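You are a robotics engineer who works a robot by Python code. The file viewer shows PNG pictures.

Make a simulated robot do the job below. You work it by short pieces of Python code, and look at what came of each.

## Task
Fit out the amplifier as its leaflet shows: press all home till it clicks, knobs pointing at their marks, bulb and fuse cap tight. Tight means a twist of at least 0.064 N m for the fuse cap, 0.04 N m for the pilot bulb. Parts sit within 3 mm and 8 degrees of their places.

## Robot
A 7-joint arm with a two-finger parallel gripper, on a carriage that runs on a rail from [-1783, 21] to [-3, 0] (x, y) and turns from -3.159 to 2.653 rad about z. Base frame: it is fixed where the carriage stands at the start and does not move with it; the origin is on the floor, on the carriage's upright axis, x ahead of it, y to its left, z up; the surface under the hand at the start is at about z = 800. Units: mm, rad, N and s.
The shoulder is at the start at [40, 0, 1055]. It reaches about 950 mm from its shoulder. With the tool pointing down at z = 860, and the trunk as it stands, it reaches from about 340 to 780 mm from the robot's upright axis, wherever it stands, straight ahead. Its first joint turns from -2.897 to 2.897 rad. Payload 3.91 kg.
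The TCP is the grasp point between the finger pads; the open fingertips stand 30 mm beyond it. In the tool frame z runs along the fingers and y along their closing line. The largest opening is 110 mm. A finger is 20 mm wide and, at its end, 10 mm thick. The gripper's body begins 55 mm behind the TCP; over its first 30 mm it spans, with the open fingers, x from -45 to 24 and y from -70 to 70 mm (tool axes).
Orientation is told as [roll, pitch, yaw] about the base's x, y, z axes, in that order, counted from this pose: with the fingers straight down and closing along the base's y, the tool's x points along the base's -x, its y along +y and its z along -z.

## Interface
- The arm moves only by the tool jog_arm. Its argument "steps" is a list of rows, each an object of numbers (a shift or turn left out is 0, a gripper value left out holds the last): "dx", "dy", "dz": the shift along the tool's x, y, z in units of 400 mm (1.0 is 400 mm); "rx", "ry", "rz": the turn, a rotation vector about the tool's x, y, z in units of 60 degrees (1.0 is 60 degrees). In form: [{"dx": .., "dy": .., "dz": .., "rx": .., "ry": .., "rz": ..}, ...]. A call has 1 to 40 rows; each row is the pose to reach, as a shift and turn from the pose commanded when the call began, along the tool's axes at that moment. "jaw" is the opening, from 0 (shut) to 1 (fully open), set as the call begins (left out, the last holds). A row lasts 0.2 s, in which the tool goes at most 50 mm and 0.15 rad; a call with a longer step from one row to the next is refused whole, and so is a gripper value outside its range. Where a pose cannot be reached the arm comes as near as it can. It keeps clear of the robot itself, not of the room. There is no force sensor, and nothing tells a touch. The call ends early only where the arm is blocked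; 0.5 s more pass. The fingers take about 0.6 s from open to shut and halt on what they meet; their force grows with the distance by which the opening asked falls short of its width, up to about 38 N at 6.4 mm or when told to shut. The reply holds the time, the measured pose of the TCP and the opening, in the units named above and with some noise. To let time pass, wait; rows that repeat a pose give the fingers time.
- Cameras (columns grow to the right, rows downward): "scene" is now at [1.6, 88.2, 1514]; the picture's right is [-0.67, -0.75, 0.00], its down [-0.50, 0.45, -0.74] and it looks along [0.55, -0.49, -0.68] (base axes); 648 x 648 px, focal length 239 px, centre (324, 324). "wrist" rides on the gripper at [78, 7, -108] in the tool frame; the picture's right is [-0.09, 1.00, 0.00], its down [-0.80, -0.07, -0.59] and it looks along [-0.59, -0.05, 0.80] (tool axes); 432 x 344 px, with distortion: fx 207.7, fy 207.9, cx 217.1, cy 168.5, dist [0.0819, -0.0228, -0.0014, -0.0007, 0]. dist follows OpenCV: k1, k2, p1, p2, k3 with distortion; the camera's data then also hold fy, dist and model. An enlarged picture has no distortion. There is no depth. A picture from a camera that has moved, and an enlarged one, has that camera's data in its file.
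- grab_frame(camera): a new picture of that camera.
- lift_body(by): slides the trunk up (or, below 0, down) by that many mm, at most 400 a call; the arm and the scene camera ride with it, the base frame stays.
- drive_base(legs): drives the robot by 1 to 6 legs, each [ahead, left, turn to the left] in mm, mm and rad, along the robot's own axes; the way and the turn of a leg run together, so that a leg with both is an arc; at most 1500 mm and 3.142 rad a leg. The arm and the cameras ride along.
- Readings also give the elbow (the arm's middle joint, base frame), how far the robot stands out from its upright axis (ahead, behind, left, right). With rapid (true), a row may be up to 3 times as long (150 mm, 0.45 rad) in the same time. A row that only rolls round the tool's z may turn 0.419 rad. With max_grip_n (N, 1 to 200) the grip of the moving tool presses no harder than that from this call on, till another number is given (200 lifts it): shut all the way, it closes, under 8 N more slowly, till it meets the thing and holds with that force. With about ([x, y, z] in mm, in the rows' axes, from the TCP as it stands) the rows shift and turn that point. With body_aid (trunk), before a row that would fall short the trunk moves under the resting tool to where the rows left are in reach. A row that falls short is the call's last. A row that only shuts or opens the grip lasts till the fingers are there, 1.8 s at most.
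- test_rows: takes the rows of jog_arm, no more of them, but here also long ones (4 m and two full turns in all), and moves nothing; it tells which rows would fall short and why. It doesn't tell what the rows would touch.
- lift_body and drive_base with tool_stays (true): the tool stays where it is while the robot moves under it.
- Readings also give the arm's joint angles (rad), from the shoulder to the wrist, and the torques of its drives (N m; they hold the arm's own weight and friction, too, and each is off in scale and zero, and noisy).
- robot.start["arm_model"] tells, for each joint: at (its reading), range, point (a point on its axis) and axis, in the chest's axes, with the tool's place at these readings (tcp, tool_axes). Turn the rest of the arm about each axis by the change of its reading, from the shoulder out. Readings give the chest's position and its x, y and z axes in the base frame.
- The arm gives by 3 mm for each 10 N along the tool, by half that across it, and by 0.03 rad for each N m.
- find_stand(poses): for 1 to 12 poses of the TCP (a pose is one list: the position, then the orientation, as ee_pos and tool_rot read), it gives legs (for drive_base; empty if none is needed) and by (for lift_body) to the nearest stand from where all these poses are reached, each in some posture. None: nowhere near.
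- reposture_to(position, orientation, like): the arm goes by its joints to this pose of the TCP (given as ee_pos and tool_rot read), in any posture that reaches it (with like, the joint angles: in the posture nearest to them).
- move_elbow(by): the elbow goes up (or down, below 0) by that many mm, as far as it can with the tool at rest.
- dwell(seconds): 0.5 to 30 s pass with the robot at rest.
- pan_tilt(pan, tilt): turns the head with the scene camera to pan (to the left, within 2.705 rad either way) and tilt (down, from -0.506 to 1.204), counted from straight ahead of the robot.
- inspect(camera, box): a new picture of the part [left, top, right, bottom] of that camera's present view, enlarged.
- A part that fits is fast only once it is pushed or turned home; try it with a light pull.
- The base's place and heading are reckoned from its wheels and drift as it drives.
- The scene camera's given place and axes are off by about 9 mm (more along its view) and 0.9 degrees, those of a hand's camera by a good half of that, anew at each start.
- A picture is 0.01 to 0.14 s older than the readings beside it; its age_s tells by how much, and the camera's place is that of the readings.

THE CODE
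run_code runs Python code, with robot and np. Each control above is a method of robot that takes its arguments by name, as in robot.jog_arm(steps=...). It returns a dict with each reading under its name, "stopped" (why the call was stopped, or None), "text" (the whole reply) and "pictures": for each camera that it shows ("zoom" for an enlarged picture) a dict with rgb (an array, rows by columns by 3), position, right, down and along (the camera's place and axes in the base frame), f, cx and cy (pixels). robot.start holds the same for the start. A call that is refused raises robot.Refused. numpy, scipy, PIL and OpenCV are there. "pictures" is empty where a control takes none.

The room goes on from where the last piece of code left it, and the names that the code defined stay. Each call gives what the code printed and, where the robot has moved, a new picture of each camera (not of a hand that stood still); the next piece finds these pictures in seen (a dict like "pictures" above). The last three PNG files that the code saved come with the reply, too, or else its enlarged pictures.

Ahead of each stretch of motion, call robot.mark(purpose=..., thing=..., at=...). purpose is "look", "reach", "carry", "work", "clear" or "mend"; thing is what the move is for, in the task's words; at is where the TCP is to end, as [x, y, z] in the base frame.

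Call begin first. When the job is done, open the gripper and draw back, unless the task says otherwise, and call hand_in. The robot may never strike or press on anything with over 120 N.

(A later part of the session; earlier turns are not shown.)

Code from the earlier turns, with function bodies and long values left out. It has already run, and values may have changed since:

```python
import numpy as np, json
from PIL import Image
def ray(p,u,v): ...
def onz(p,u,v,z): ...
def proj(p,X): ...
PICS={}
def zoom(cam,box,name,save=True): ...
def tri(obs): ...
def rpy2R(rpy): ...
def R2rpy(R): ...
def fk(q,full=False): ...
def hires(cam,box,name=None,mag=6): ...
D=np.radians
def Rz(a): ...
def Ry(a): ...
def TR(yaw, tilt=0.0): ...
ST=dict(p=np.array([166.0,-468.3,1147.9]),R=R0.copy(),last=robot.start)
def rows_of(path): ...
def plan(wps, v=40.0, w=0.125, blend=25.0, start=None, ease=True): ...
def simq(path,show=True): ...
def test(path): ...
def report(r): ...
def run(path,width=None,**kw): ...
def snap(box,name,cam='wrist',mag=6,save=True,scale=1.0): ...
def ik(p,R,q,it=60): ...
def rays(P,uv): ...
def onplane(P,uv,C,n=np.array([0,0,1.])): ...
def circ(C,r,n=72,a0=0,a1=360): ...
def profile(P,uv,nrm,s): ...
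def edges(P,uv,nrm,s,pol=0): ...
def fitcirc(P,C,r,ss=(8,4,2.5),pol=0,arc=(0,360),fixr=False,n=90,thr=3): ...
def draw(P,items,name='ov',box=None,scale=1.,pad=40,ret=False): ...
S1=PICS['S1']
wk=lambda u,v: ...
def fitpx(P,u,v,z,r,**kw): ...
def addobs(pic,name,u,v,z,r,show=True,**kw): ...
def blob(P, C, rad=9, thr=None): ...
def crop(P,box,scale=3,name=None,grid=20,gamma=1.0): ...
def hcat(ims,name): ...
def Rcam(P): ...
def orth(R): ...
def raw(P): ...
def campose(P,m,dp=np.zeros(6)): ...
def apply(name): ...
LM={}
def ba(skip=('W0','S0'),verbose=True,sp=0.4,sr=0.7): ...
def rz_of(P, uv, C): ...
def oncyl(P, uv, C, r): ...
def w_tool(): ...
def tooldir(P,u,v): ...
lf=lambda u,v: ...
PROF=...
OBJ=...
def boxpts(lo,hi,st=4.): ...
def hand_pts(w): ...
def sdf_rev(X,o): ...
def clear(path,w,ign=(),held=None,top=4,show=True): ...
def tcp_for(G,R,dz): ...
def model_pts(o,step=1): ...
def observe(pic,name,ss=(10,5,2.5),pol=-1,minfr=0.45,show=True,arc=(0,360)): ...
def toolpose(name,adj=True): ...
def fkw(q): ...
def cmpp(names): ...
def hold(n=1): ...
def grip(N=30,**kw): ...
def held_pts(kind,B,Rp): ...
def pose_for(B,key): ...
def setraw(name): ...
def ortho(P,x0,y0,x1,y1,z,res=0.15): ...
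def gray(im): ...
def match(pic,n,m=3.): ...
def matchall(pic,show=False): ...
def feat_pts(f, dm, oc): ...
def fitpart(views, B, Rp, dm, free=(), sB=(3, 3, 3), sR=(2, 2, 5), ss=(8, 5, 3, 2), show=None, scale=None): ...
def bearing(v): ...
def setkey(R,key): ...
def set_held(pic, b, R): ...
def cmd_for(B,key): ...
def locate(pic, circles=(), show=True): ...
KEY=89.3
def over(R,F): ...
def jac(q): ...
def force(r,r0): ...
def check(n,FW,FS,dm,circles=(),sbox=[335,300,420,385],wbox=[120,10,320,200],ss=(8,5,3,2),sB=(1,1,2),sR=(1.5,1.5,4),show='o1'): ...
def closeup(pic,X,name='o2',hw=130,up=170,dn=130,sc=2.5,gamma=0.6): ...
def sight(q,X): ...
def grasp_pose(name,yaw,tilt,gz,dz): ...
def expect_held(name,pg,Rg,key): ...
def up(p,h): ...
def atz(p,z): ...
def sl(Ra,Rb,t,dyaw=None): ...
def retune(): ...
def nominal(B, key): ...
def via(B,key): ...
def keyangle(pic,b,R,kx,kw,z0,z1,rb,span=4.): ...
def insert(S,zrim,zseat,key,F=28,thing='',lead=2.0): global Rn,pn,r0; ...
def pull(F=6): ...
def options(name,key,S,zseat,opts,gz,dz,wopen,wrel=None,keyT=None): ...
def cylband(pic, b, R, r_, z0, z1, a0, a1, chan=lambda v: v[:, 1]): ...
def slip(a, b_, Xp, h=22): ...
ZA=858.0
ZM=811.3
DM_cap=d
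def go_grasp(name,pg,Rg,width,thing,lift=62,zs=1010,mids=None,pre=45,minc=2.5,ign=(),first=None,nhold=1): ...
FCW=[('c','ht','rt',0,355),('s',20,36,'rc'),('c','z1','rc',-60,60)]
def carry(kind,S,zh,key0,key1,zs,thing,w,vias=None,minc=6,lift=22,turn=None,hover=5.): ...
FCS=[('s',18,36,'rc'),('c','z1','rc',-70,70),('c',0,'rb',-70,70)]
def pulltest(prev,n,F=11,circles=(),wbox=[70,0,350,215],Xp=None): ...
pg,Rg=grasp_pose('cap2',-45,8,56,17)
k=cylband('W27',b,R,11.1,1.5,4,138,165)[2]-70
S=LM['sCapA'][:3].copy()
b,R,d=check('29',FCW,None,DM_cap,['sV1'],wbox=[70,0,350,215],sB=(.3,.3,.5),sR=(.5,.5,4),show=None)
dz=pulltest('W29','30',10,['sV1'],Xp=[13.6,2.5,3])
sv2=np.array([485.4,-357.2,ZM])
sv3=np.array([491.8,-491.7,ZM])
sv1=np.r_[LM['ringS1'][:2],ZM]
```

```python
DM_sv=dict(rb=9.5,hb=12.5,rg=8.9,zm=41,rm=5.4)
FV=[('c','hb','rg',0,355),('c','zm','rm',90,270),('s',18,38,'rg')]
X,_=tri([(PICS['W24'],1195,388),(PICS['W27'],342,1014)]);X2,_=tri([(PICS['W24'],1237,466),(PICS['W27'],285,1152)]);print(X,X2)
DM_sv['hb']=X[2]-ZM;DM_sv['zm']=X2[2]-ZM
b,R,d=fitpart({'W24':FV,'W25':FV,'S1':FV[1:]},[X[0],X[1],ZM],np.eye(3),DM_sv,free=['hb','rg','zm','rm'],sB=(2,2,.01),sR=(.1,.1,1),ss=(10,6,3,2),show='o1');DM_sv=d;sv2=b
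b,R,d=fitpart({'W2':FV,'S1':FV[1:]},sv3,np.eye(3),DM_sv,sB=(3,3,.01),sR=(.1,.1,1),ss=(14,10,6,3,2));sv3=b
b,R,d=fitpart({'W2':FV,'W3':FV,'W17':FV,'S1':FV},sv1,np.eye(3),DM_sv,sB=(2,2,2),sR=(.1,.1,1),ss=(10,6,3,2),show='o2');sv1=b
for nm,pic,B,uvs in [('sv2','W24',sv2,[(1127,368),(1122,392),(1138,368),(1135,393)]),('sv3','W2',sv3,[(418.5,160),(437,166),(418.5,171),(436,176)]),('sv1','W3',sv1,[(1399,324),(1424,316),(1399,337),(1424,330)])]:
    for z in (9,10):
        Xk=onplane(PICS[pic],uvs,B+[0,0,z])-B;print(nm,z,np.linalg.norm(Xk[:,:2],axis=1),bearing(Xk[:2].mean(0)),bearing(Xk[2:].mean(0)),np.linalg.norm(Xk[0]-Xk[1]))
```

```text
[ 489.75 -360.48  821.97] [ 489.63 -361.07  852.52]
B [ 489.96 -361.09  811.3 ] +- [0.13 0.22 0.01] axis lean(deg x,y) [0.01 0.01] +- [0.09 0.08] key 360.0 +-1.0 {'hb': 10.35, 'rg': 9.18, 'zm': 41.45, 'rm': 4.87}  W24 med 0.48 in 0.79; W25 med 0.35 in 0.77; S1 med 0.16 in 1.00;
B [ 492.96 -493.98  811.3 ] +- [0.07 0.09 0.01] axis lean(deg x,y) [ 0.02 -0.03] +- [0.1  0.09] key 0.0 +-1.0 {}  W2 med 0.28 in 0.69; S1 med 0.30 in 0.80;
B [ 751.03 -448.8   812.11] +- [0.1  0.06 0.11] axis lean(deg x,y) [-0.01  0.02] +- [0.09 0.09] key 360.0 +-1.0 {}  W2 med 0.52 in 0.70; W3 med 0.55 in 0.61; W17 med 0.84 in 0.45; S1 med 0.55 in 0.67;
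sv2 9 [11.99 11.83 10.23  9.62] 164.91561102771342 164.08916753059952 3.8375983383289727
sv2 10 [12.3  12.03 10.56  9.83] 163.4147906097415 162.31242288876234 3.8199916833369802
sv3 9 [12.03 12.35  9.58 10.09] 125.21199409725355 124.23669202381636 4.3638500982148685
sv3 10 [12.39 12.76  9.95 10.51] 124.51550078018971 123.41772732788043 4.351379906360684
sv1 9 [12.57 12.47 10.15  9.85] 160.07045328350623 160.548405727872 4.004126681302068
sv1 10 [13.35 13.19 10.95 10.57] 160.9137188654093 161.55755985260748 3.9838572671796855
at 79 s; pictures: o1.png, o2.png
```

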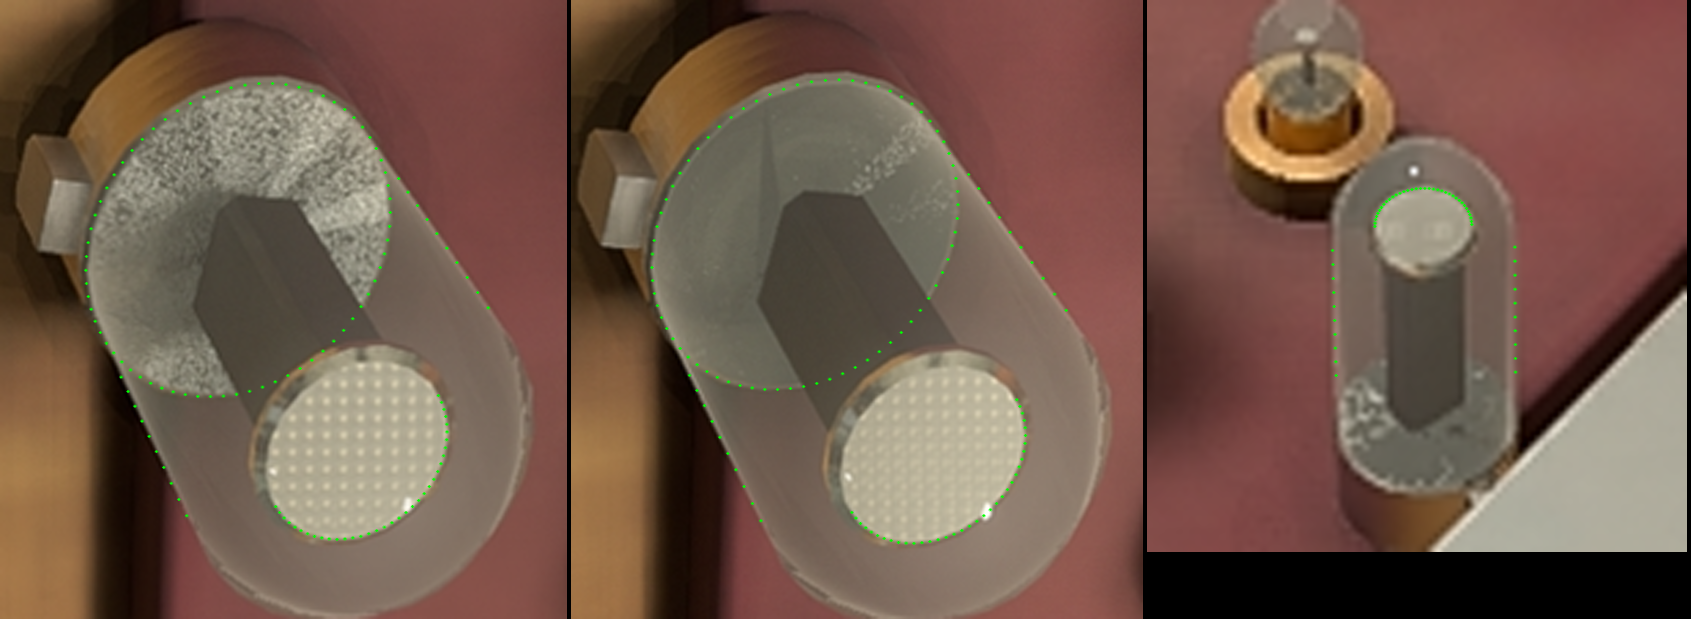

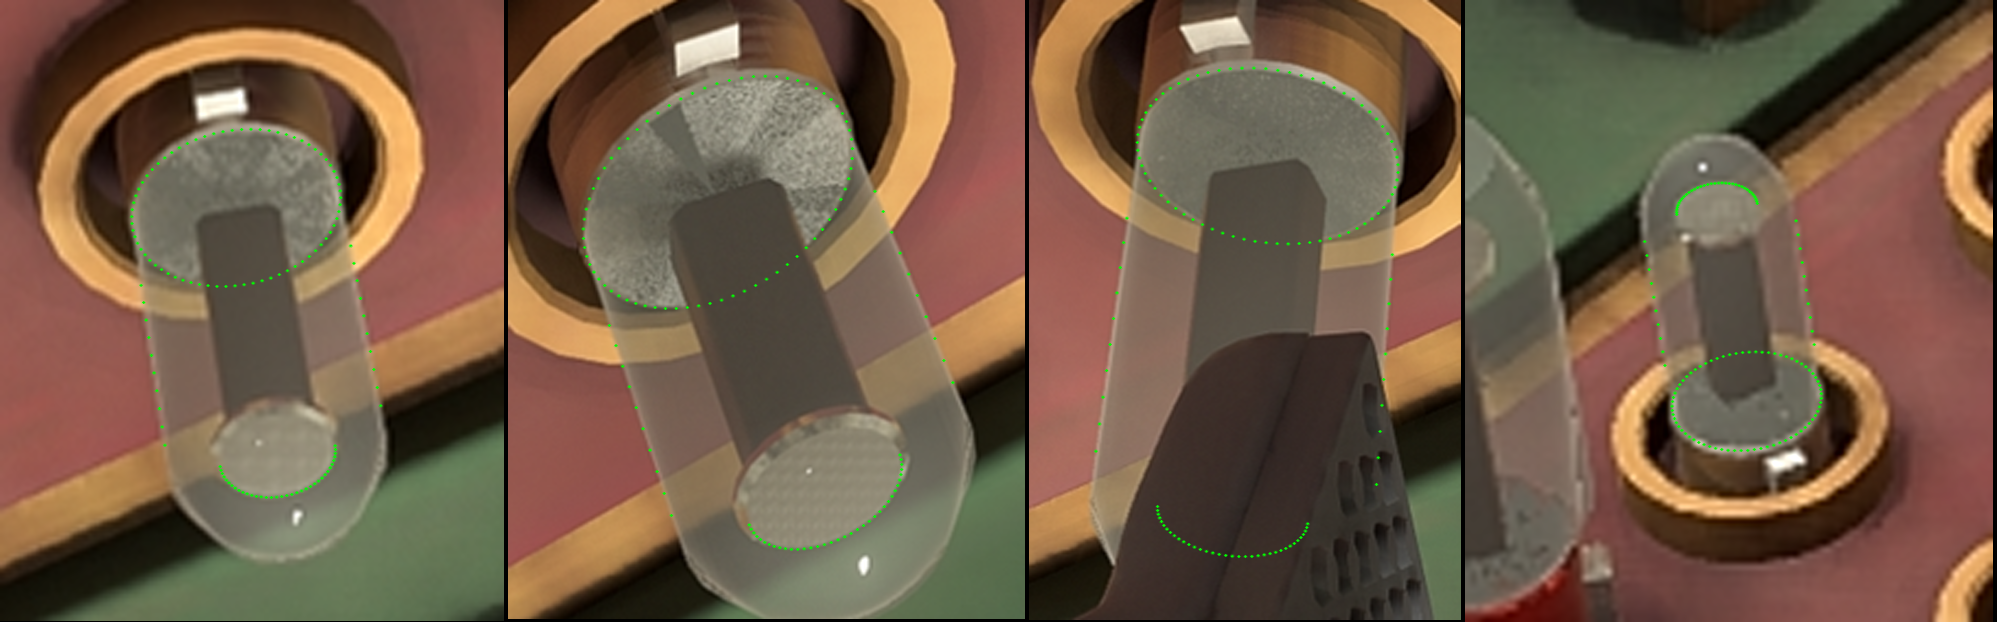

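```python
FV=[('c','hb','rg',0,355),('c','zm','rm',0,355),('s',18,38,'rs')]
DM_sv=dict(rb=9.5,hb=11.1,rg=9.1,zm=42.2,rm=4.9,rs=9.4)
b,R,d=fitpart({'W2':FV,'W3':FV,'W17':FV[:1],'S1':FV},np.r_[sv1[:2],ZM],np.eye(3),DM_sv,free=['hb','rg','zm','rm','rs'],sB=(1,1,.01),sR=(.02,.02,1),ss=(4,3,2));DM_sv=d;sv1=b
b,R,d=fitpart({'W24':FV,'W25':FV,'S1':FV[1:]},sv2,np.eye(3),DM_sv,sB=(2,2,.01),sR=(.1,.1,1),ss=(5,3,2));sv2=b
b,R,d=fitpart({'W2':FV,'S1':FV[1:]},sv3,np.eye(3),DM_sv,sB=(2,2,.01),sR=(.1,.1,1),ss=(5,3,2));sv3=b
print(rz_of(S1,[(288,596.3)],sv1))
PROF['sv']=[(0,9.5),(46,9.5),(52,6),(54,2)]
OBJ['sv1']=('sv',*sv1);OBJ['sv2']=('sv',*sv2);OBJ['sv3']=('sv',*sv3)
options('sv2',165,LM['sV2'],858.3,[(-10,8),(-25,8),(-25,0),(-40,8)],35,18,33)
options('sv3',125,LM['sV3'],858.3,[(-55,8),(-55,0),(-70,8),(-35,0),(-80,8)],35,18,33)
options('sv1',160,LM['sV1'],858.3,[(-30,29),(-30,32),(-20,31)],35,18,33)
Image.fromarray(np.zeros((8,8,3),np.uint8)).save('x.png')
```

```text
B [ 751.13 -448.79  811.3 ] +- [0.09 0.05 0.01] axis lean(deg x,y) [0. 0.] +- [0.02 0.02] key 360.0 +-1.0 {'hb': 10.58, 'rg': 9.46, 'zm': 42.06, 'rm': 4.91, 'rs': 9.24}  W2 med 0.28 in 0.72; W3 med 0.25 in 0.76; W17 med 0.29 in 0.68; S1 med 0.36 in 0.67;
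B [ 489.78 -360.81  811.3 ] +- [0.05 0.05 0.01] axis lean(deg x,y) [0.   0.01] +- [0.08 0.08] key 360.0 +-1.0 {}  W24 med 0.64 in 0.73; W25 med 0.57 in 0.81; S1 med 0.19 in 0.90;
B [ 492.85 -493.64  811.3 ] +- [0.07 0.08 0.01] axis lean(deg x,y) [ 0.02 -0.03] +- [0.09 0.09] key 0.0 +-1.0 {}  W2 med 0.26 in 0.85; S1 med 0.14 in 0.85;
[[ -1.14 865.12]]
(-10, 8) -> yaw -86 err 0.000 margin 0.30 j4 1.71 q [-0.32  0.34 -0.26  2.27  0.03  0.42  0.53] sight 9 | pick [(0.0, 'b', 'trB'), (5.3, 'b', 'trBb')] | place [(21.1, 'f', 'amp'), (38.6, 'b', 'out2')]
(-25, 8) -> yaw -101 err 0.000 margin 0.31 j4 1.72 q [-0.43  0.36 -0.37  2.25  0.06  0.46  0.78] sight 10 | pick [(1.6, 'b', 'cap1'), (3.0, 'b', 'trB')] | place [(21.1, 'f', 'amp'), (37.8, 'f', 'out1')]
(-25, 0) -> yaw -101 err 0.000 margin 0.38 j4 1.59 q [-0.3   0.39 -0.29  2.19  0.2   0.59  0.6 ] sight 21 | pick [(2.2, 'b', 'trB'), (8.1, 'f', 'amp')] | place [(22.4, 'f', 'amp'), (28.3, 'b', 'out2')]
(-40, 8) -> yaw -116 err 0.000 margin 0.33 j4 1.72 q [-0.53  0.39 -0.47  2.23  0.1   0.5   1.01] sight 2 | pick [(0.0, 'b', 'cap1'), (2.0, 'b', 'trB')] | place [(21.1, 'f', 'amp'), (24.0, 'b', 'out1')]
(-55, 8) -> yaw -91 err 0.000 margin 0.20 j4 1.33 q [-0.28  0.29 -0.36  2.37  0.09  0.38  0.43] sight 8 | pick [(11.9, 'c', 'cap1'), (14.0, 'b', 'trBb')] | place [(21.1, 'f', 'amp'), (30.0, 'f', 'trAb')]
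(-55, 0) -> yaw -91 err 0.000 margin 0.28 j4 1.17 q [-0.18  0.33 -0.3   2.28  0.18  0.55  0.31] sight 20 | pick [(22.1, 'f', 'mat'), (24.6, 'b', 'trBb')] | place [(22.4, 'f', 'amp'), (30.5, 'f', 'trAb')]
(-70, 8) -> yaw -106 err 0.000 margin 0.21 j4 1.32 q [-0.4   0.31 -0.47  2.35  0.1   0.41  0.69] sight 9 | pick [(7.2, 'b', 'trBb'), (11.7, 'b', 'trB')] | place [(21.1, 'f', 'amp'), (28.0, 'f', 'trAb')]
(-35, 0) -> yaw -71 err 0.000 margin 0.28 j4 1.17 q [-0.09  0.32 -0.2   2.28  0.12  0.55  0.01] sight 20 | pick [(21.0, 'b', 'leaflet'), (22.1, 'f', 'mat')] | place [(21.0, 'f', 'trAb'), (22.4, 'f', 'amp')]
(-80, 8) -> yaw -116 err 0.000 margin 0.23 j4 1.31 q [-0.46  0.33 -0.53  2.34  0.12  0.44  0.86] sight 2 | pick [(5.3, 'b', 'trBb'), (6.9, 'b', 'trB')] | place [(21.1, 'f', 'amp'), (23.1, 'b', 'out2')]
(-30, 29) -> yaw -101 err 0.000 margin 0.30 j4 0.57 q [-1.13  0.57 -0.87  2.26 -0.1   0.26  1.22] sight -28 | pick [(18.8, 'f', 'mat'), (21.6, 'c', 'can2')] | place [(19.1, 'f', 'amp'), (22.2, 'f', 'cap2')]
(-30, 32) -> yaw -101 err 0.000 margin 0.29 j4 0.69 q [-1.21  0.63 -0.95  2.28 -0.04  0.22  1.2 ] sight -11 | pick [(13.7, 'c', 'can2'), (18.6, 'f', 'mat')] | place [(18.9, 'f', 'amp'), (22.2, 'f', 'cap2')]
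(-20, 31) -> yaw -91 err 0.000 margin 0.24 j4 0.63 q [-1.15  0.56 -0.9   2.33 -0.07  0.12  1.04] sight -28 | pick [(16.3, 'c', 'can2'), (18.7, 'f', 'mat')] | place [(19.0, 'f', 'amp'), (23.2, 'f', 'cap2')]
at 79 s; pictures: x.png
```

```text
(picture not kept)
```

```python
options('sv2',165,LM['sV2'],858.3,[(-20,0),(-10,0),(0,0),(12,0),(25,0),(-10,-6)],38,21,32)
options('sv1',160,LM['sV1'],858.3,[(-40,30),(-48,31)],36,20,33)
Image.fromarray(np.zeros((8,8,3),np.uint8)).save('x.png')
```

```text
(-20, 0) -> yaw -96 err 0.000 margin 0.38 j4 1.59 q [-0.28  0.37 -0.27  2.18  0.17  0.61  0.54] sight 25 | pick [(4.6, 'b', 'trB'), (11.9, 'f', 'amp')] | place [(28.4, 'f', 'amp'), (33.0, 'b', 'out2')]
(-10, 0) -> yaw -86 err 0.000 margin 0.38 j4 1.59 q [-0.24  0.37 -0.22  2.18  0.14  0.6   0.39] sight 25 | pick [(4.4, 'b', 'trB'), (15.8, 'f', 'amp')] | place [(28.4, 'f', 'amp'), (31.4, 'b', 'out2')]
(0, 0) -> yaw -76 err 0.000 margin 0.38 j4 1.59 q [-0.2   0.36 -0.18  2.18  0.11  0.6   0.25] sight 25 | pick [(13.0, 'b', 'trB'), (20.2, 'f', 'amp')] | place [(28.4, 'f', 'amp'), (29.7, 'b', 'out2')]
(12, 0) -> yaw -64 err 0.000 margin 0.38 j4 1.59 q [-0.15  0.36 -0.12  2.18  0.07  0.6   0.07] sight 25 | pick [(15.0, 'f', 'amp'), (17.6, 'f', 'bulb')] | place [(24.0, 'b', 'out2'), (26.7, 'f', 'out2')]
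(25, 0) -> yaw -51 err 0.000 margin 0.38 j4 1.59 q [-0.09  0.36 -0.05  2.18  0.03  0.6  -0.12] sight 25 | pick [(10.1, 'f', 'amp'), (14.8, 'f', 'bulb')] | place [(14.6, 'b', 'out2'), (22.0, 'f', 'out2')]
(-10, -6) -> yaw -86 err 0.000 margin 0.45 j4 1.50 q [-0.2   0.41 -0.21  2.12  0.2   0.73  0.32] sight 32 | pick [(10.6, 'b', 'trB'), (14.9, 'f', 'amp')] | place [(22.0, 'b', 'out2'), (26.1, 'b', 'out1')]
(-40, 30) -> yaw -111 err 0.000 margin 0.36 j4 0.60 q [-1.17  0.63 -0.91  2.21 -0.06  0.37  1.37] sight -11 | pick [(21.4, 'f', 'mat'), (27.7, 'c', 'can2')] | place [(19.2, 'f', 'cap2'), (21.7, 'f', 'amp')]
(-48, 31) -> yaw -119 err 0.000 margin 0.40 j4 0.58 q [-1.19  0.67 -0.93  2.16 -0.03  0.46  1.47] sight 2 | pick [(21.4, 'f', 'mat'), (28.0, 'b', 'can1')] | place [(15.3, 'f', 'cap2'), (20.3, 'b', 'cap2')]
at 79 s; pictures: x.png
```

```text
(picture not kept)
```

```python
OFF=np.array([0.0,-0.7,0.5])
pg,Rg=grasp_pose('sv2',0,0,38,21)
p0,Rc=ST['p'].copy(),ST['R'].copy()
r=go_grasp('sv2',pg,Rg,40,'small valve',lift=42,mids=[(np.array([470,-362,978.]),TR(-5,1))],pre=70,minc=2.5)
snap([70,0,350,215],'W31',save=False);locate('W31',['cap1_' for _ in []]+['ringA','can3'])
b,R,d=fitpart({'W31':FV[1:]},OBJ['sv2'][1:4],Rz(D(165)),DM_sv,sB=(1,1,0.1),sR=(.1,.1,4),ss=(8,5,3,2),show='o1')
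pw,Rw=toolpose('W31');print('grasp point in tool',Rw.T@(b+[0,0,38]-pw))
```

```text
rows 14 q end [-0.33  0.77  0.12  1.59 -0.12  0.79 -0.52] max err 0.0001 margin [2.54 1.29 2.44 0.57 2.75 1.08 2.47]
every row is in reach
clear [((4.5, 2), ('fingers', 'cap2')), ((9.9, 13), ('fingers', 'sv2')), ((12.7, 13), ('body', 'trB')), ((14.7, 2.5), ('fingers', 'cap1'))]
t 82.4 stopped None pos [ 490.2 -359.4  869.6] pos-cmd [ 0.42  0.71 -0.2 ] rot-cmd(deg) [-0.   -0.17 -0.17] width 39.9
  q [-0.337, 0.764, 0.101, 1.595, -0.098, 0.784, -0.532] tau [0.08, -22.39, 0.78, -6.46, 0.0, -0.07, -0.08]
W31 2 marks, rms mm 0.03 dp [ 1.08 -0.36 -0.54  0.19  0.1  -0.69] true-cmd [ 0.86  0.02 -0.09] [-0.01 -0.15 -0.24]
B [ 489.51 -361.07  811.26] +- [0.11 0.08 0.1 ] axis lean(deg x,y) [ 0.01 -0.  ] +- [0.1 0.1] key 165.0 +-4.0 {}  W31 med 0.61 in 0.90;
grasp point in tool [ 1.18 -0.98 20.44]
at 82 s; pictures: scene, wrist, o1.png
```

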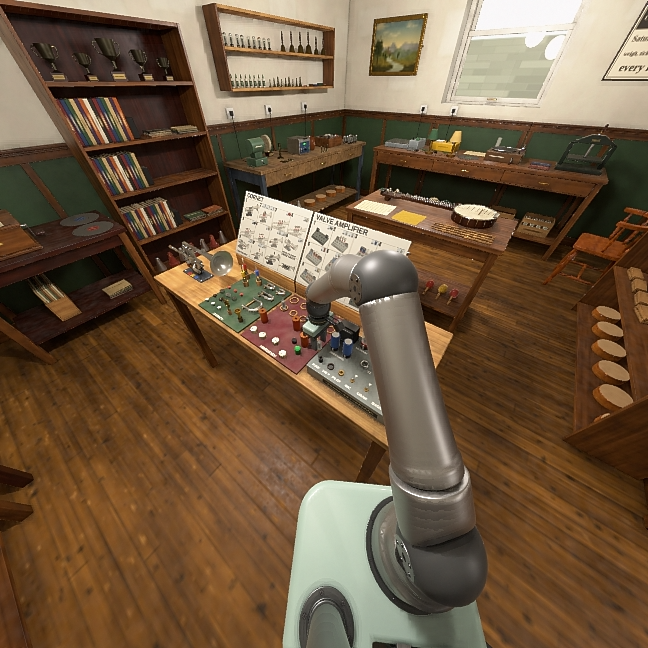

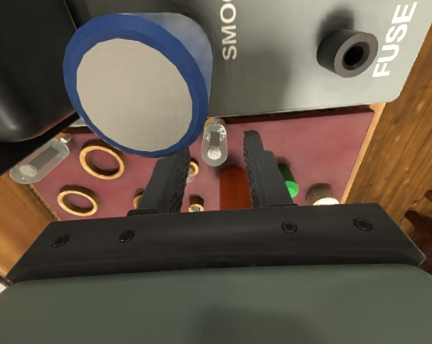

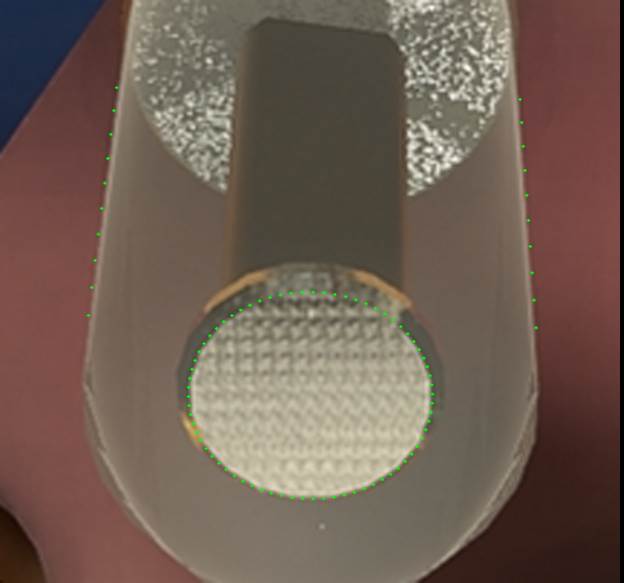

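```python
r=grip(28)
snap([70,0,350,215],'W32',save=False);locate('W32',['ringA','can3'])
DM_sv['rs']=9.15
b,R,d=fitpart({'W32':FV},b+[0,0.9,0],Rz(D(165)),DM_sv,sB=(1,1,0.2),sR=(.5,.5,4),ss=(8,5,3,2),show='o1')
closeup('W32',b,'o2',hw=120,up=130,dn=130,sc=2.6);
```

```text
t 84.0 stopped None pos [ 490.2 -359.5  869.5] pos-cmd [ 0.42  0.61 -0.3 ] rot-cmd(deg) [-0.   -0.23 -0.17] width 17.0
  q [-0.337, 0.764, 0.101, 1.595, -0.098, 0.784, -0.532] tau [0.23, -22.05, 0.87, -7.17, -0.06, -0.09, -0.05]
W32 2 marks, rms mm 0.03 dp [ 1.04 -0.38 -0.5   0.16  0.1  -0.72] true-cmd [ 0.83 -0.1  -0.11] [-0.02 -0.17 -0.25]
B [ 489.79 -360.02  811.1 ] +- [0.14 0.09 0.19] axis lean(deg x,y) [-0.13 -0.27] +- [0.16 0.19] key 165.0 +-4.0 {}  W32 med 0.64 in 0.67;
at 84 s; pictures: scene, wrist, o1.png, o2.png
```

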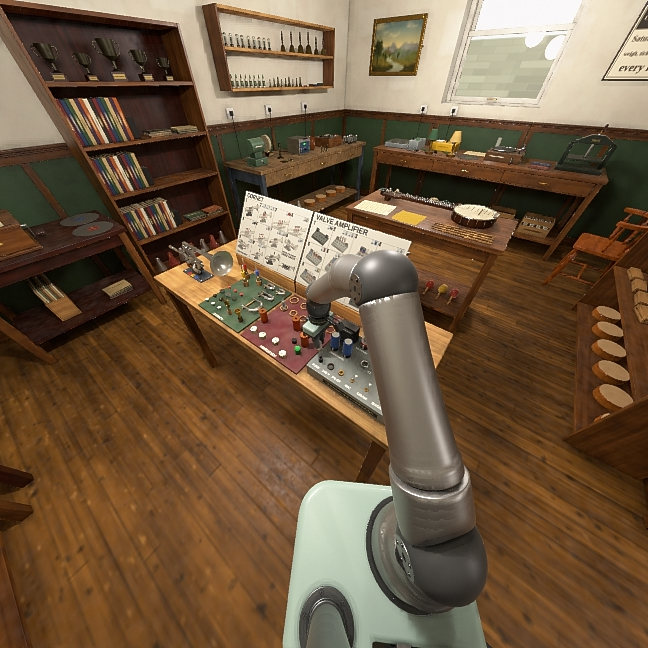

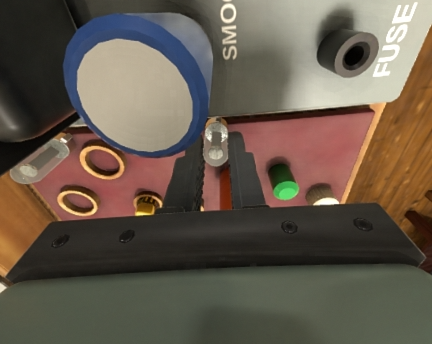

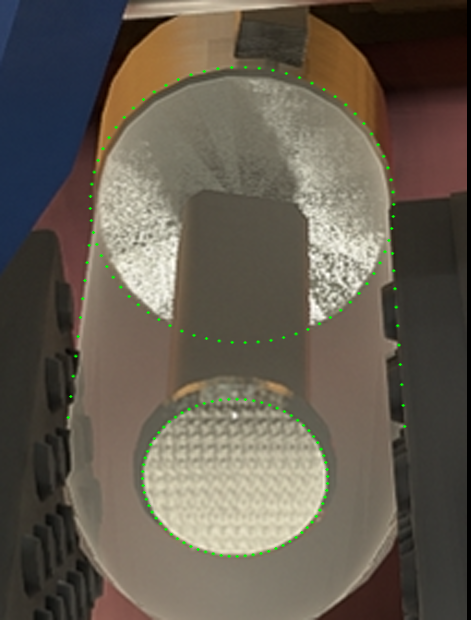

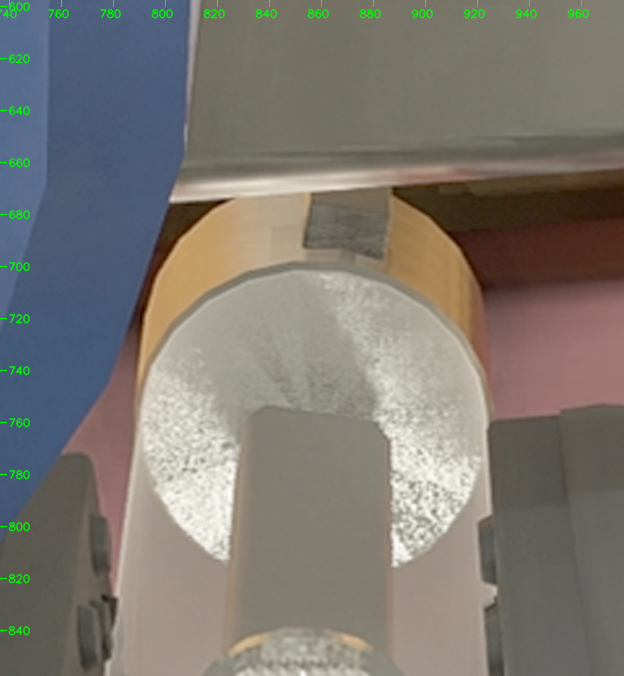

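```python
DM_sv.update(rg=9.47,rd=9.0)
FV=[('c','hb','rg',-65,65),('c','hb','rd',105,150),('c','hb','rd',210,255),('c','zm','rm',0,355),('s',18,38,'rs')]
b,R,d=fitpart({'W32':FV},b,R,DM_sv,sB=(1,1,0.2),sR=(.5,.5,4),ss=(4,3,2))
def keytop(pic,b,R,uvs,z):
    Xk=onplane(PICS[pic],uvs,b+R[:,2]*z)-(b+R[:,2]*z);k=bearing(Xk.mean(0));print('radii',np.linalg.norm(Xk,axis=1),'key %.1f'%k);return k
k=keytop('W32',b,R,[(856,675),(886,679),(853,692),(884,697)],8.5)
set_held('W32',b,setkey(R,k));del OBJ['sv2']
S=LM['sV2'][:3].copy()
r=carry('sv',S,S[2],k,KEY,900,'small valve',18,vias=[([491,-350,872],0.0),([478,-318,900],0.1),([350,-318,900],0.6),([255,-355,893],0.97)],minc=5)
FVS=[('c','hb','rg',-70,70),('c',0,'rb',-70,70),('s',1,10,'rb')]
b,R,d=check('33',FV+[('c',0,'rb',-70,70)],FVS,DM_sv,['sV1','sV3'],wbox=[70,0,350,215],sbox=[335,335,420,420],sB=(.3,.3,.3),sR=(.5,.5,4),ss=(5,3,2));print(b-S)
closeup('W33',S,'o2',hw=120,up=130,dn=130,sc=2.6);
```

```text
B [ 490.03 -359.95  811.  ] +- [0.12 0.08 0.18] axis lean(deg x,y) [-0.38 -0.39] +- [0.14 0.17] key 164.9 +-4.0 {}  W32 med 0.49 in 0.85;
radii [11.83 11.92  9.46  9.46] key 165.2
rows 15 q end [-0.25  0.34 -0.24  2.17  0.12  0.65  0.25] max err 0.0001 margin [2.46 1.3  2.33 0.4  2.74 1.12 2.47]
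every row is in reach
clear [((15.4, 0), ('body', 'trB')), ((15.9, 7), ('fingers', 'cap2')), ((16.9, 5), ('fingers', 'cap1')), ((17.6, 5), ('held', 'holder'))]
t 87.5 stopped None pos [ 247.8 -368.1  931.3] pos-cmd [-0.36  0.07 -0.61] rot-cmd(deg) [-0.28  0.04  0.2 ] width 17.0
  q [-0.243, 0.333, -0.225, 2.173, 0.108, 0.646, 0.255] tau [0.41, -14.2, -0.4, -6.1, 0.02, -0.17, -0.1]
W33 11 marks, rms mm 0.02 dp [ 0.56 -0.46 -0.1   0.08  0.04 -1.18] true-cmd [-0.02 -0.73  0.01] [-0.29 -0.    0.12]
S33 16 marks, rms mm 0.02 dp [-0.05 -0.1  -0.03 -0.03 -0.03  0.12] 
expected [ 247.77 -368.29  873.22]
B [ 247.76 -368.32  872.98] +- [0.06 0.11 0.22] axis lean(deg x,y) [0.03 0.11] +- [0.13 0.1 ] key 89.4 +-4.0 {}  W33 med 0.42 in 0.83; S33 med 0.37 in 0.76;
[-0.03 -0.35  4.27]
at 87 s; pictures: scene, wrist, o1.png, o2.png
```

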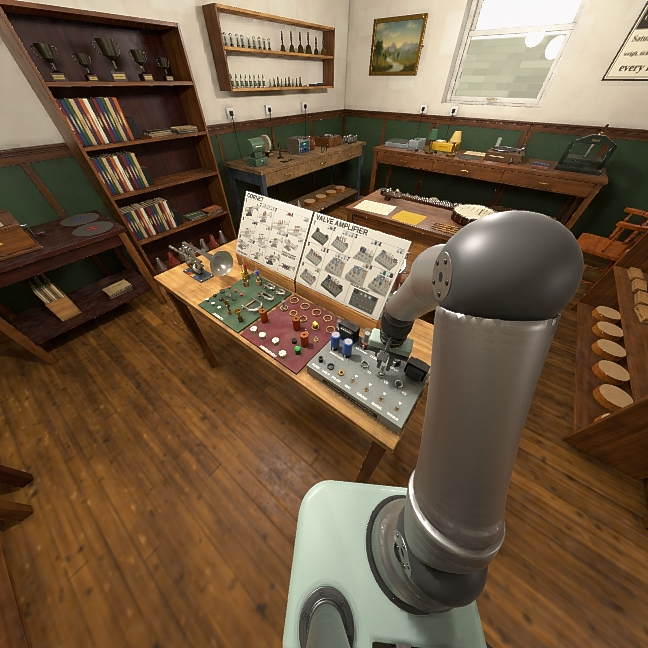

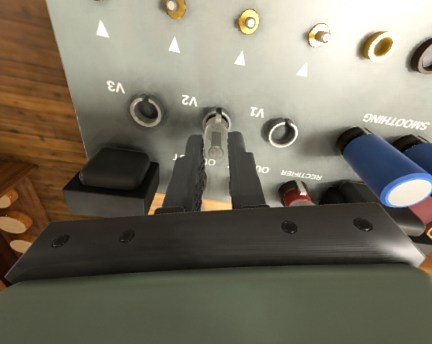

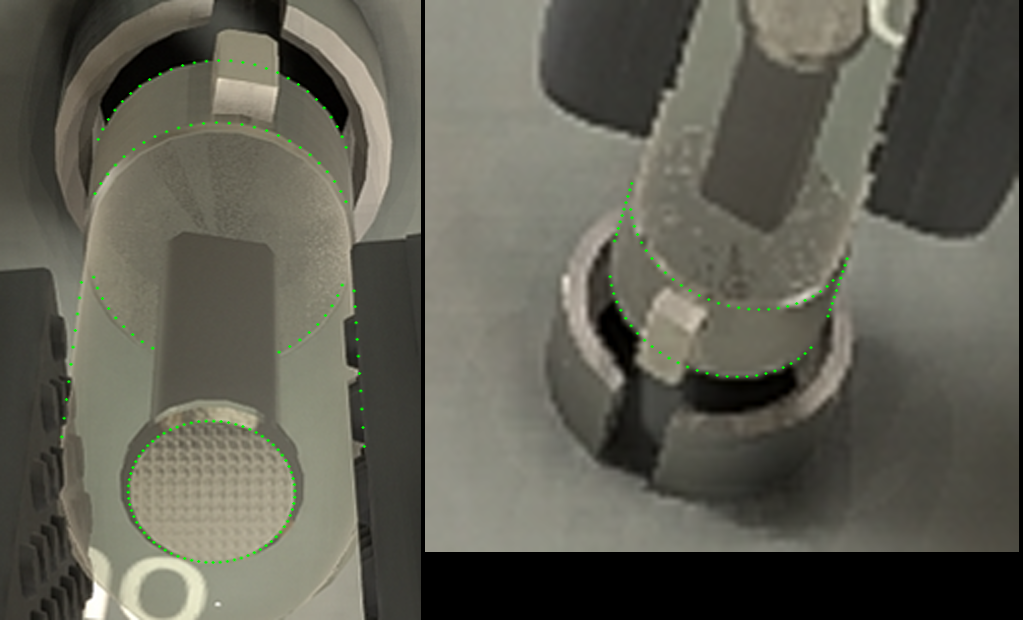

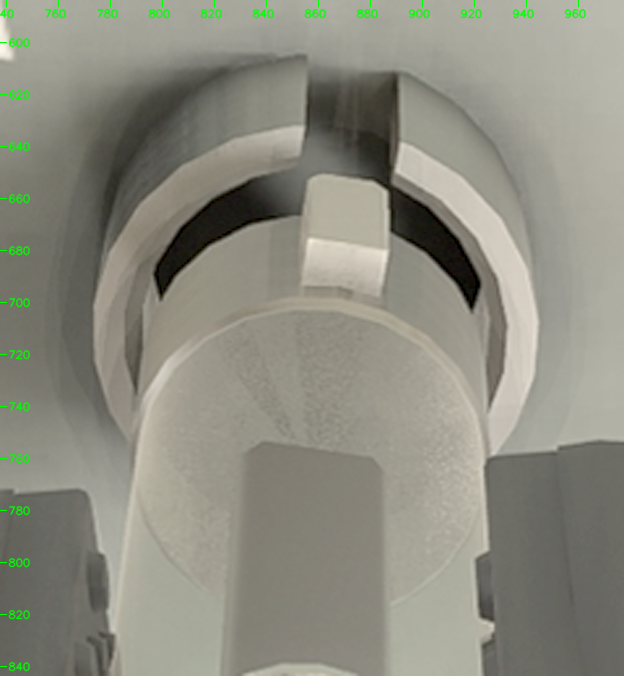

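```python
set_held('W33',b,R)
r=insert(S,S[2],858.2,KEY,25,'small valve')
b,R,d=check('34',FV,None,DM_sv,['sV1','sV3'],wbox=[70,0,350,215],sB=(.3,.3,.5),sR=(.5,.5,4),ss=(5,3,2),show=None);print(b-S);slip('W33','W34',[11,0,8.5])
closeup('W34',S,'o2',hw=120,up=130,dn=130,sc=2.6);
assert b[2]<859
dz=pulltest('W34','35',9,['sV1','sV3'],Xp=[11,0,8.5])
```

```text
t 89.1 stopped None pos [ 247.8 -368.   918.8] pos-cmd [-0.33 -0.08  9.17] rot-cmd(deg) [-0.48 -0.07  0.19] width 17.0
  q [-0.234, 0.367, -0.216, 2.176, 0.122, 0.609, 0.246] tau [-0.12, -5.73, -0.58, -1.03, 0.08, -0.18, 0.04]
  force on tool about [ 0.2  0.1 21.2] dtau [-0.53  8.47 -0.18  5.07  0.06 -0.01  0.14]
W34 11 marks, rms mm 0.04 dp [-0.28  0.2  -0.68 -0.46 -0.42  2.63] true-cmd [-0.04 -0.76  8.06] [-0.5  -0.09  0.32]
expected [ 247.84 -368.21  858.75]
B [ 247.81 -368.29  858.53] +- [0.09 0.14 0.33] axis lean(deg x,y) [-0.01  0.15] +- [0.19 0.15] key 89.5 +-4.0 {}  W34 med 0.44 in 0.85;
[  0.02  -0.32 -10.19]
slip W33 W34 [-0.14  0.  ] ncc 0.75
t 90.1 stopped None pos [ 247.9 -368.   919. ] pos-cmd [-0.27 -0.06 -0.83] rot-cmd(deg) [-0.43  0.   -0.09] width 17.0
  q [-0.236, 0.363, -0.218, 2.178, 0.119, 0.613, 0.251] tau [0.07, -17.04, -0.6, -5.35, -0.16, 0.79, 0.01]
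  force on tool about [ 2.8 -4.3 -8.3] dtau [-0.34 -2.84 -0.2   0.75 -0.18  0.96  0.11]
W35 11 marks, rms mm 0.03 dp [ 0.61 -0.24 -1.08  0.74  0.42 -0.19] true-cmd [ 0.1  -0.8  -2.04] [-0.4   0.06 -0.11]
hand rose by [ 0.17 -0.05  0.1 ]
slip W34 W35 [-0.14  0.  ] ncc 0.98
at 90 s; pictures: scene, wrist, o2.png
```

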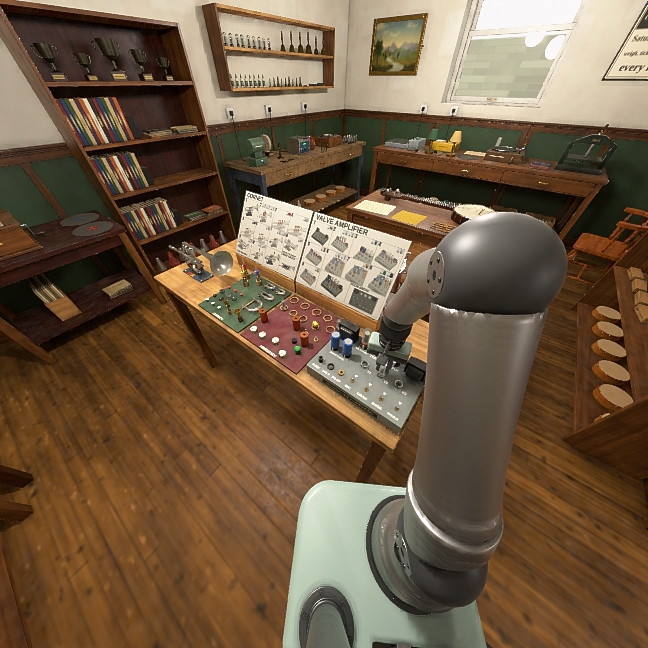

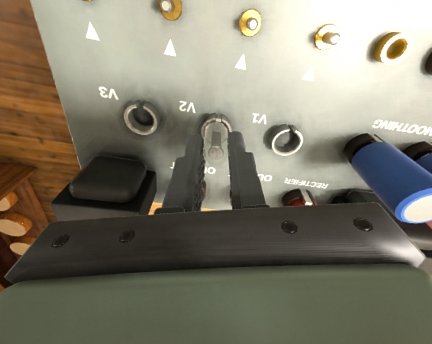

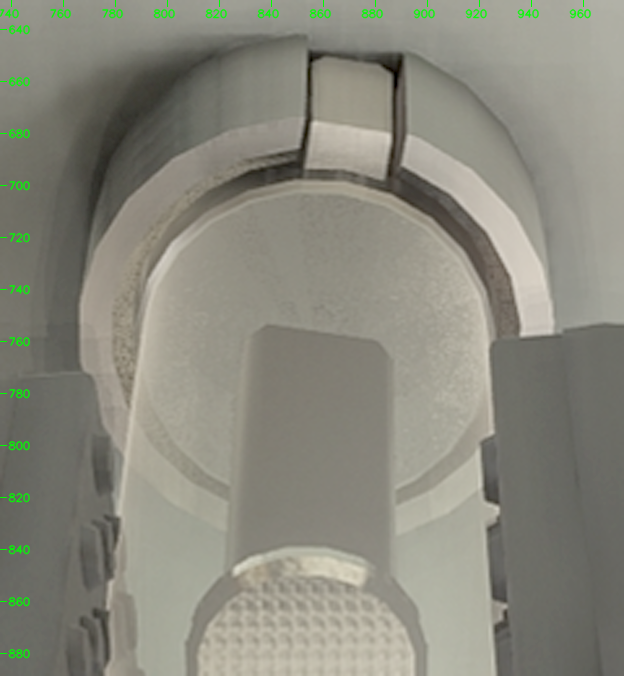

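```python
OBJ['sv2']=('sv',247.8,-368.1,858.4);OFF=np.array([0.2,-0.5,0.2])
pg,Rg=grasp_pose('sv3',-45,0,37,20)
r=go_grasp('sv3',pg,Rg,34,'second small valve',lift=45,mids=[(np.array([340,-385,985.]),TR(-66,0)),(np.array([475,-478,975.]),TR(-46,0))],pre=65,minc=2.5)
snap([70,0,370,215],'W36',save=False);locate('W36',['ringA','ringB','ringC','ringO2'])
b,R,d=fitpart({'W36':FV},OBJ['sv3'][1:4],Rz(D(125)),DM_sv,sB=(1,1,0.1),sR=(.1,.1,4),ss=(10,6,3,2))
pw,Rw=toolpose('W36');g=Rw.T@(b+[0,0,37]-pw);print('grasp point in tool',g);assert abs(g[1])<2
r=grip(28)
snap([70,0,370,215],'W37',save=False);locate('W37',['ringA','ringB','ringC','ringO2'])
b,R,d=fitpart({'W37':FV},b-Rw[:,1]*g[1],Rz(D(125)),DM_sv,sB=(1,1,0.2),sR=(.5,.5,4),ss=(8,5,3,2),show='o1')
closeup('W37',b,'o2',hw=120,up=130,dn=130,sc=2.6);
```

```text
rows 17 q end [-0.27  0.97 -0.06  1.17  0.06  1.   -0.02] max err 0.0001 margin [2.55 1.08 2.34 0.39 2.74 0.9  2.73]
every row is in reach
clear [((7.3, 1), ('fingers', 'sv2')), ((7.3, 14), ('fingers', 'sv3')), ((8.6, 6.5), ('fingers', 'rect')), ((21.6, 5.5), ('fingers', 'cap2'))]
t 94.2 stopped None pos [ 491.2 -494.3  868.3] pos-cmd [-1.45 -1.16  0.2 ] rot-cmd(deg) [-0.12  0.04 -0.44] width 33.8
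  q [-0.283, 0.976, -0.075, 1.171, 0.073, 0.995, -0.024] tau [-0.01, -26.07, -0.27, -7.71, -0.01, -0.1, -0.07]
W36 2 marks, rms mm 0.01 dp [-0.08  0.09  0.15  0.04  0.11  0.3 ] true-cmd [-0.59 -1.11  0.17] [-0.12 -0.01 -0.29]
B [ 492.83 -493.56  811.28] +- [0.07 0.07 0.1 ] axis lean(deg x,y) [-0.02  0.01] +- [0.09 0.09] key 125.0 +-4.0 {}  W36 med 0.40 in 0.81;
grasp point in tool [-0.01  1.06 19.99]
t 95.0 stopped None pos [ 492.  -495.1  868.3] pos-cmd [-0.65 -1.96  0.2 ] rot-cmd(deg) [-0.16 -0.    0.02] width 17.0
  q [-0.281, 0.976, -0.073, 1.171, 0.072, 0.997, -0.031] tau [0.02, -25.2, -0.66, -7.92, 0.04, -0.13, 0.01]
W37 3 marks, rms mm 0.13 dp [ 0.34 -0.02  0.25  0.05 -0.62  0.61] true-cmd [-0.41 -1.48  0.47] [-0.07 -0.05  0.13]
B [ 492.38 -494.32  811.23] +- [0.1  0.12 0.18] axis lean(deg x,y) [-0.41 -0.29] +- [0.17 0.15] key 125.0 +-4.0 {}  W37 med 0.43 in 0.86;
at 95 s; pictures: scene, wrist, o1.png, o2.png
```

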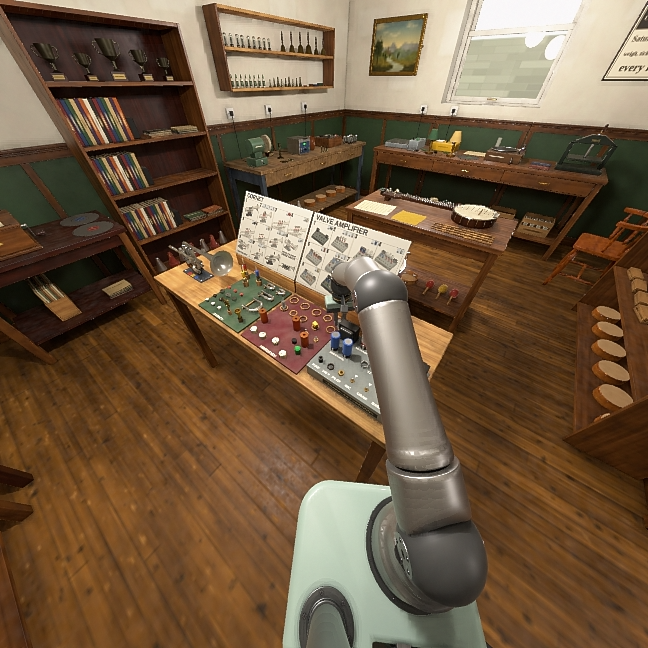

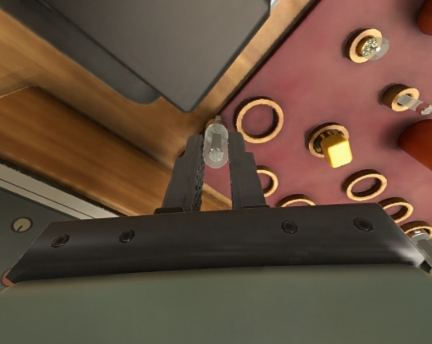

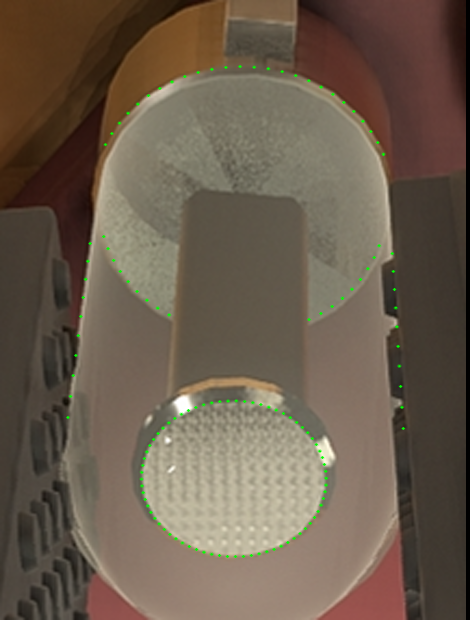

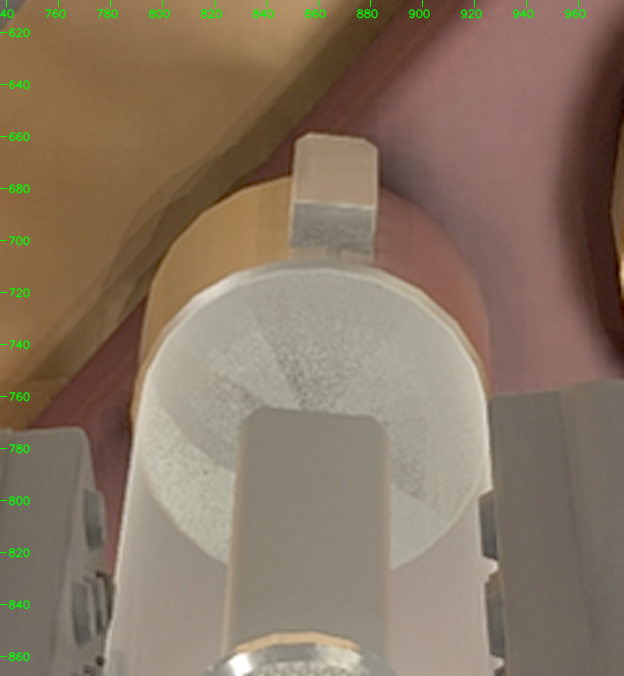

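```python
k=keytop('W37',b,R,[(850.5,685),(882.5,687),(849.5,702),(881,704)],8.5)
set_held('W37',b,setkey(R,k));del OBJ['sv3']
S=LM['sV3'][:3].copy()
r=carry('sv',S,S[2],k,KEY,945,'second small valve',18,vias=[([492,-488,925],0.0),([440,-400,950],0.3),([340,-345,945],0.6),([215,-335,915],0.95),([188,-364,893],1)],minc=7)
b,R,d=check('38',FV+[('c',0,'rb',-70,70)],FVS,DM_sv,['sV1'],wbox=[70,0,350,215],sbox=[345,345,430,430],sB=(.3,.3,.3),sR=(.5,.5,4),ss=(5,3,2));print(b-S)
closeup('W38',S,'o2',hw=120,up=130,dn=130,sc=2.6);
```

```text
radii [11.71 11.87  9.35  9.53] key 123.9
rows 17 q end [-0.19  0.28 -0.31  2.27  0.13  0.61  0.16] max err 0.0001 margin [2.46 1.09 2.25 0.3  2.73 0.86 2.68]
every row is in reach
clear [((14.7, 8.5), ('held', 'cap2')), ((15.3, 4.5), ('held', 'trB')), ((17.4, 7), ('held', 'cap1')), ((18.4, 12.5), ('held', 'sv2'))]
t 98.9 stopped None pos [ 189.6 -367.9  930.4] pos-cmd [ 1.84 -1.03 -0.44] rot-cmd(deg) [-0.17 -0.02 -0.04] width 16.9
  q [-0.176, 0.283, -0.284, 2.267, 0.119, 0.606, 0.176] tau [0.65, -13.04, -0.68, -5.88, -0.05, -0.16, -0.07]
W38 8 marks, rms mm 0.02 dp [-0.09 -0.33 -0.39  0.09  0.33 -0.6 ] true-cmd [ 1.78 -1.3  -0.61] [-0.15  0.09 -0.01]
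S38 15 marks, rms mm 0.02 dp [-0.05  0.01  0.03 -0.   -0.04  0.13] 
expected [ 189.24 -368.17  872.9 ]
B [ 189.27 -368.22  872.69] +- [0.06 0.11 0.22] axis lean(deg x,y) [0.05 0.08] +- [0.13 0.11] key 89.3 +-4.0 {}  W38 med 0.44 in 0.85; S38 med 0.41 in 0.71;
[ 1.52 -1.01  3.99]
at 99 s; pictures: scene, wrist, o1.png, o2.png
```

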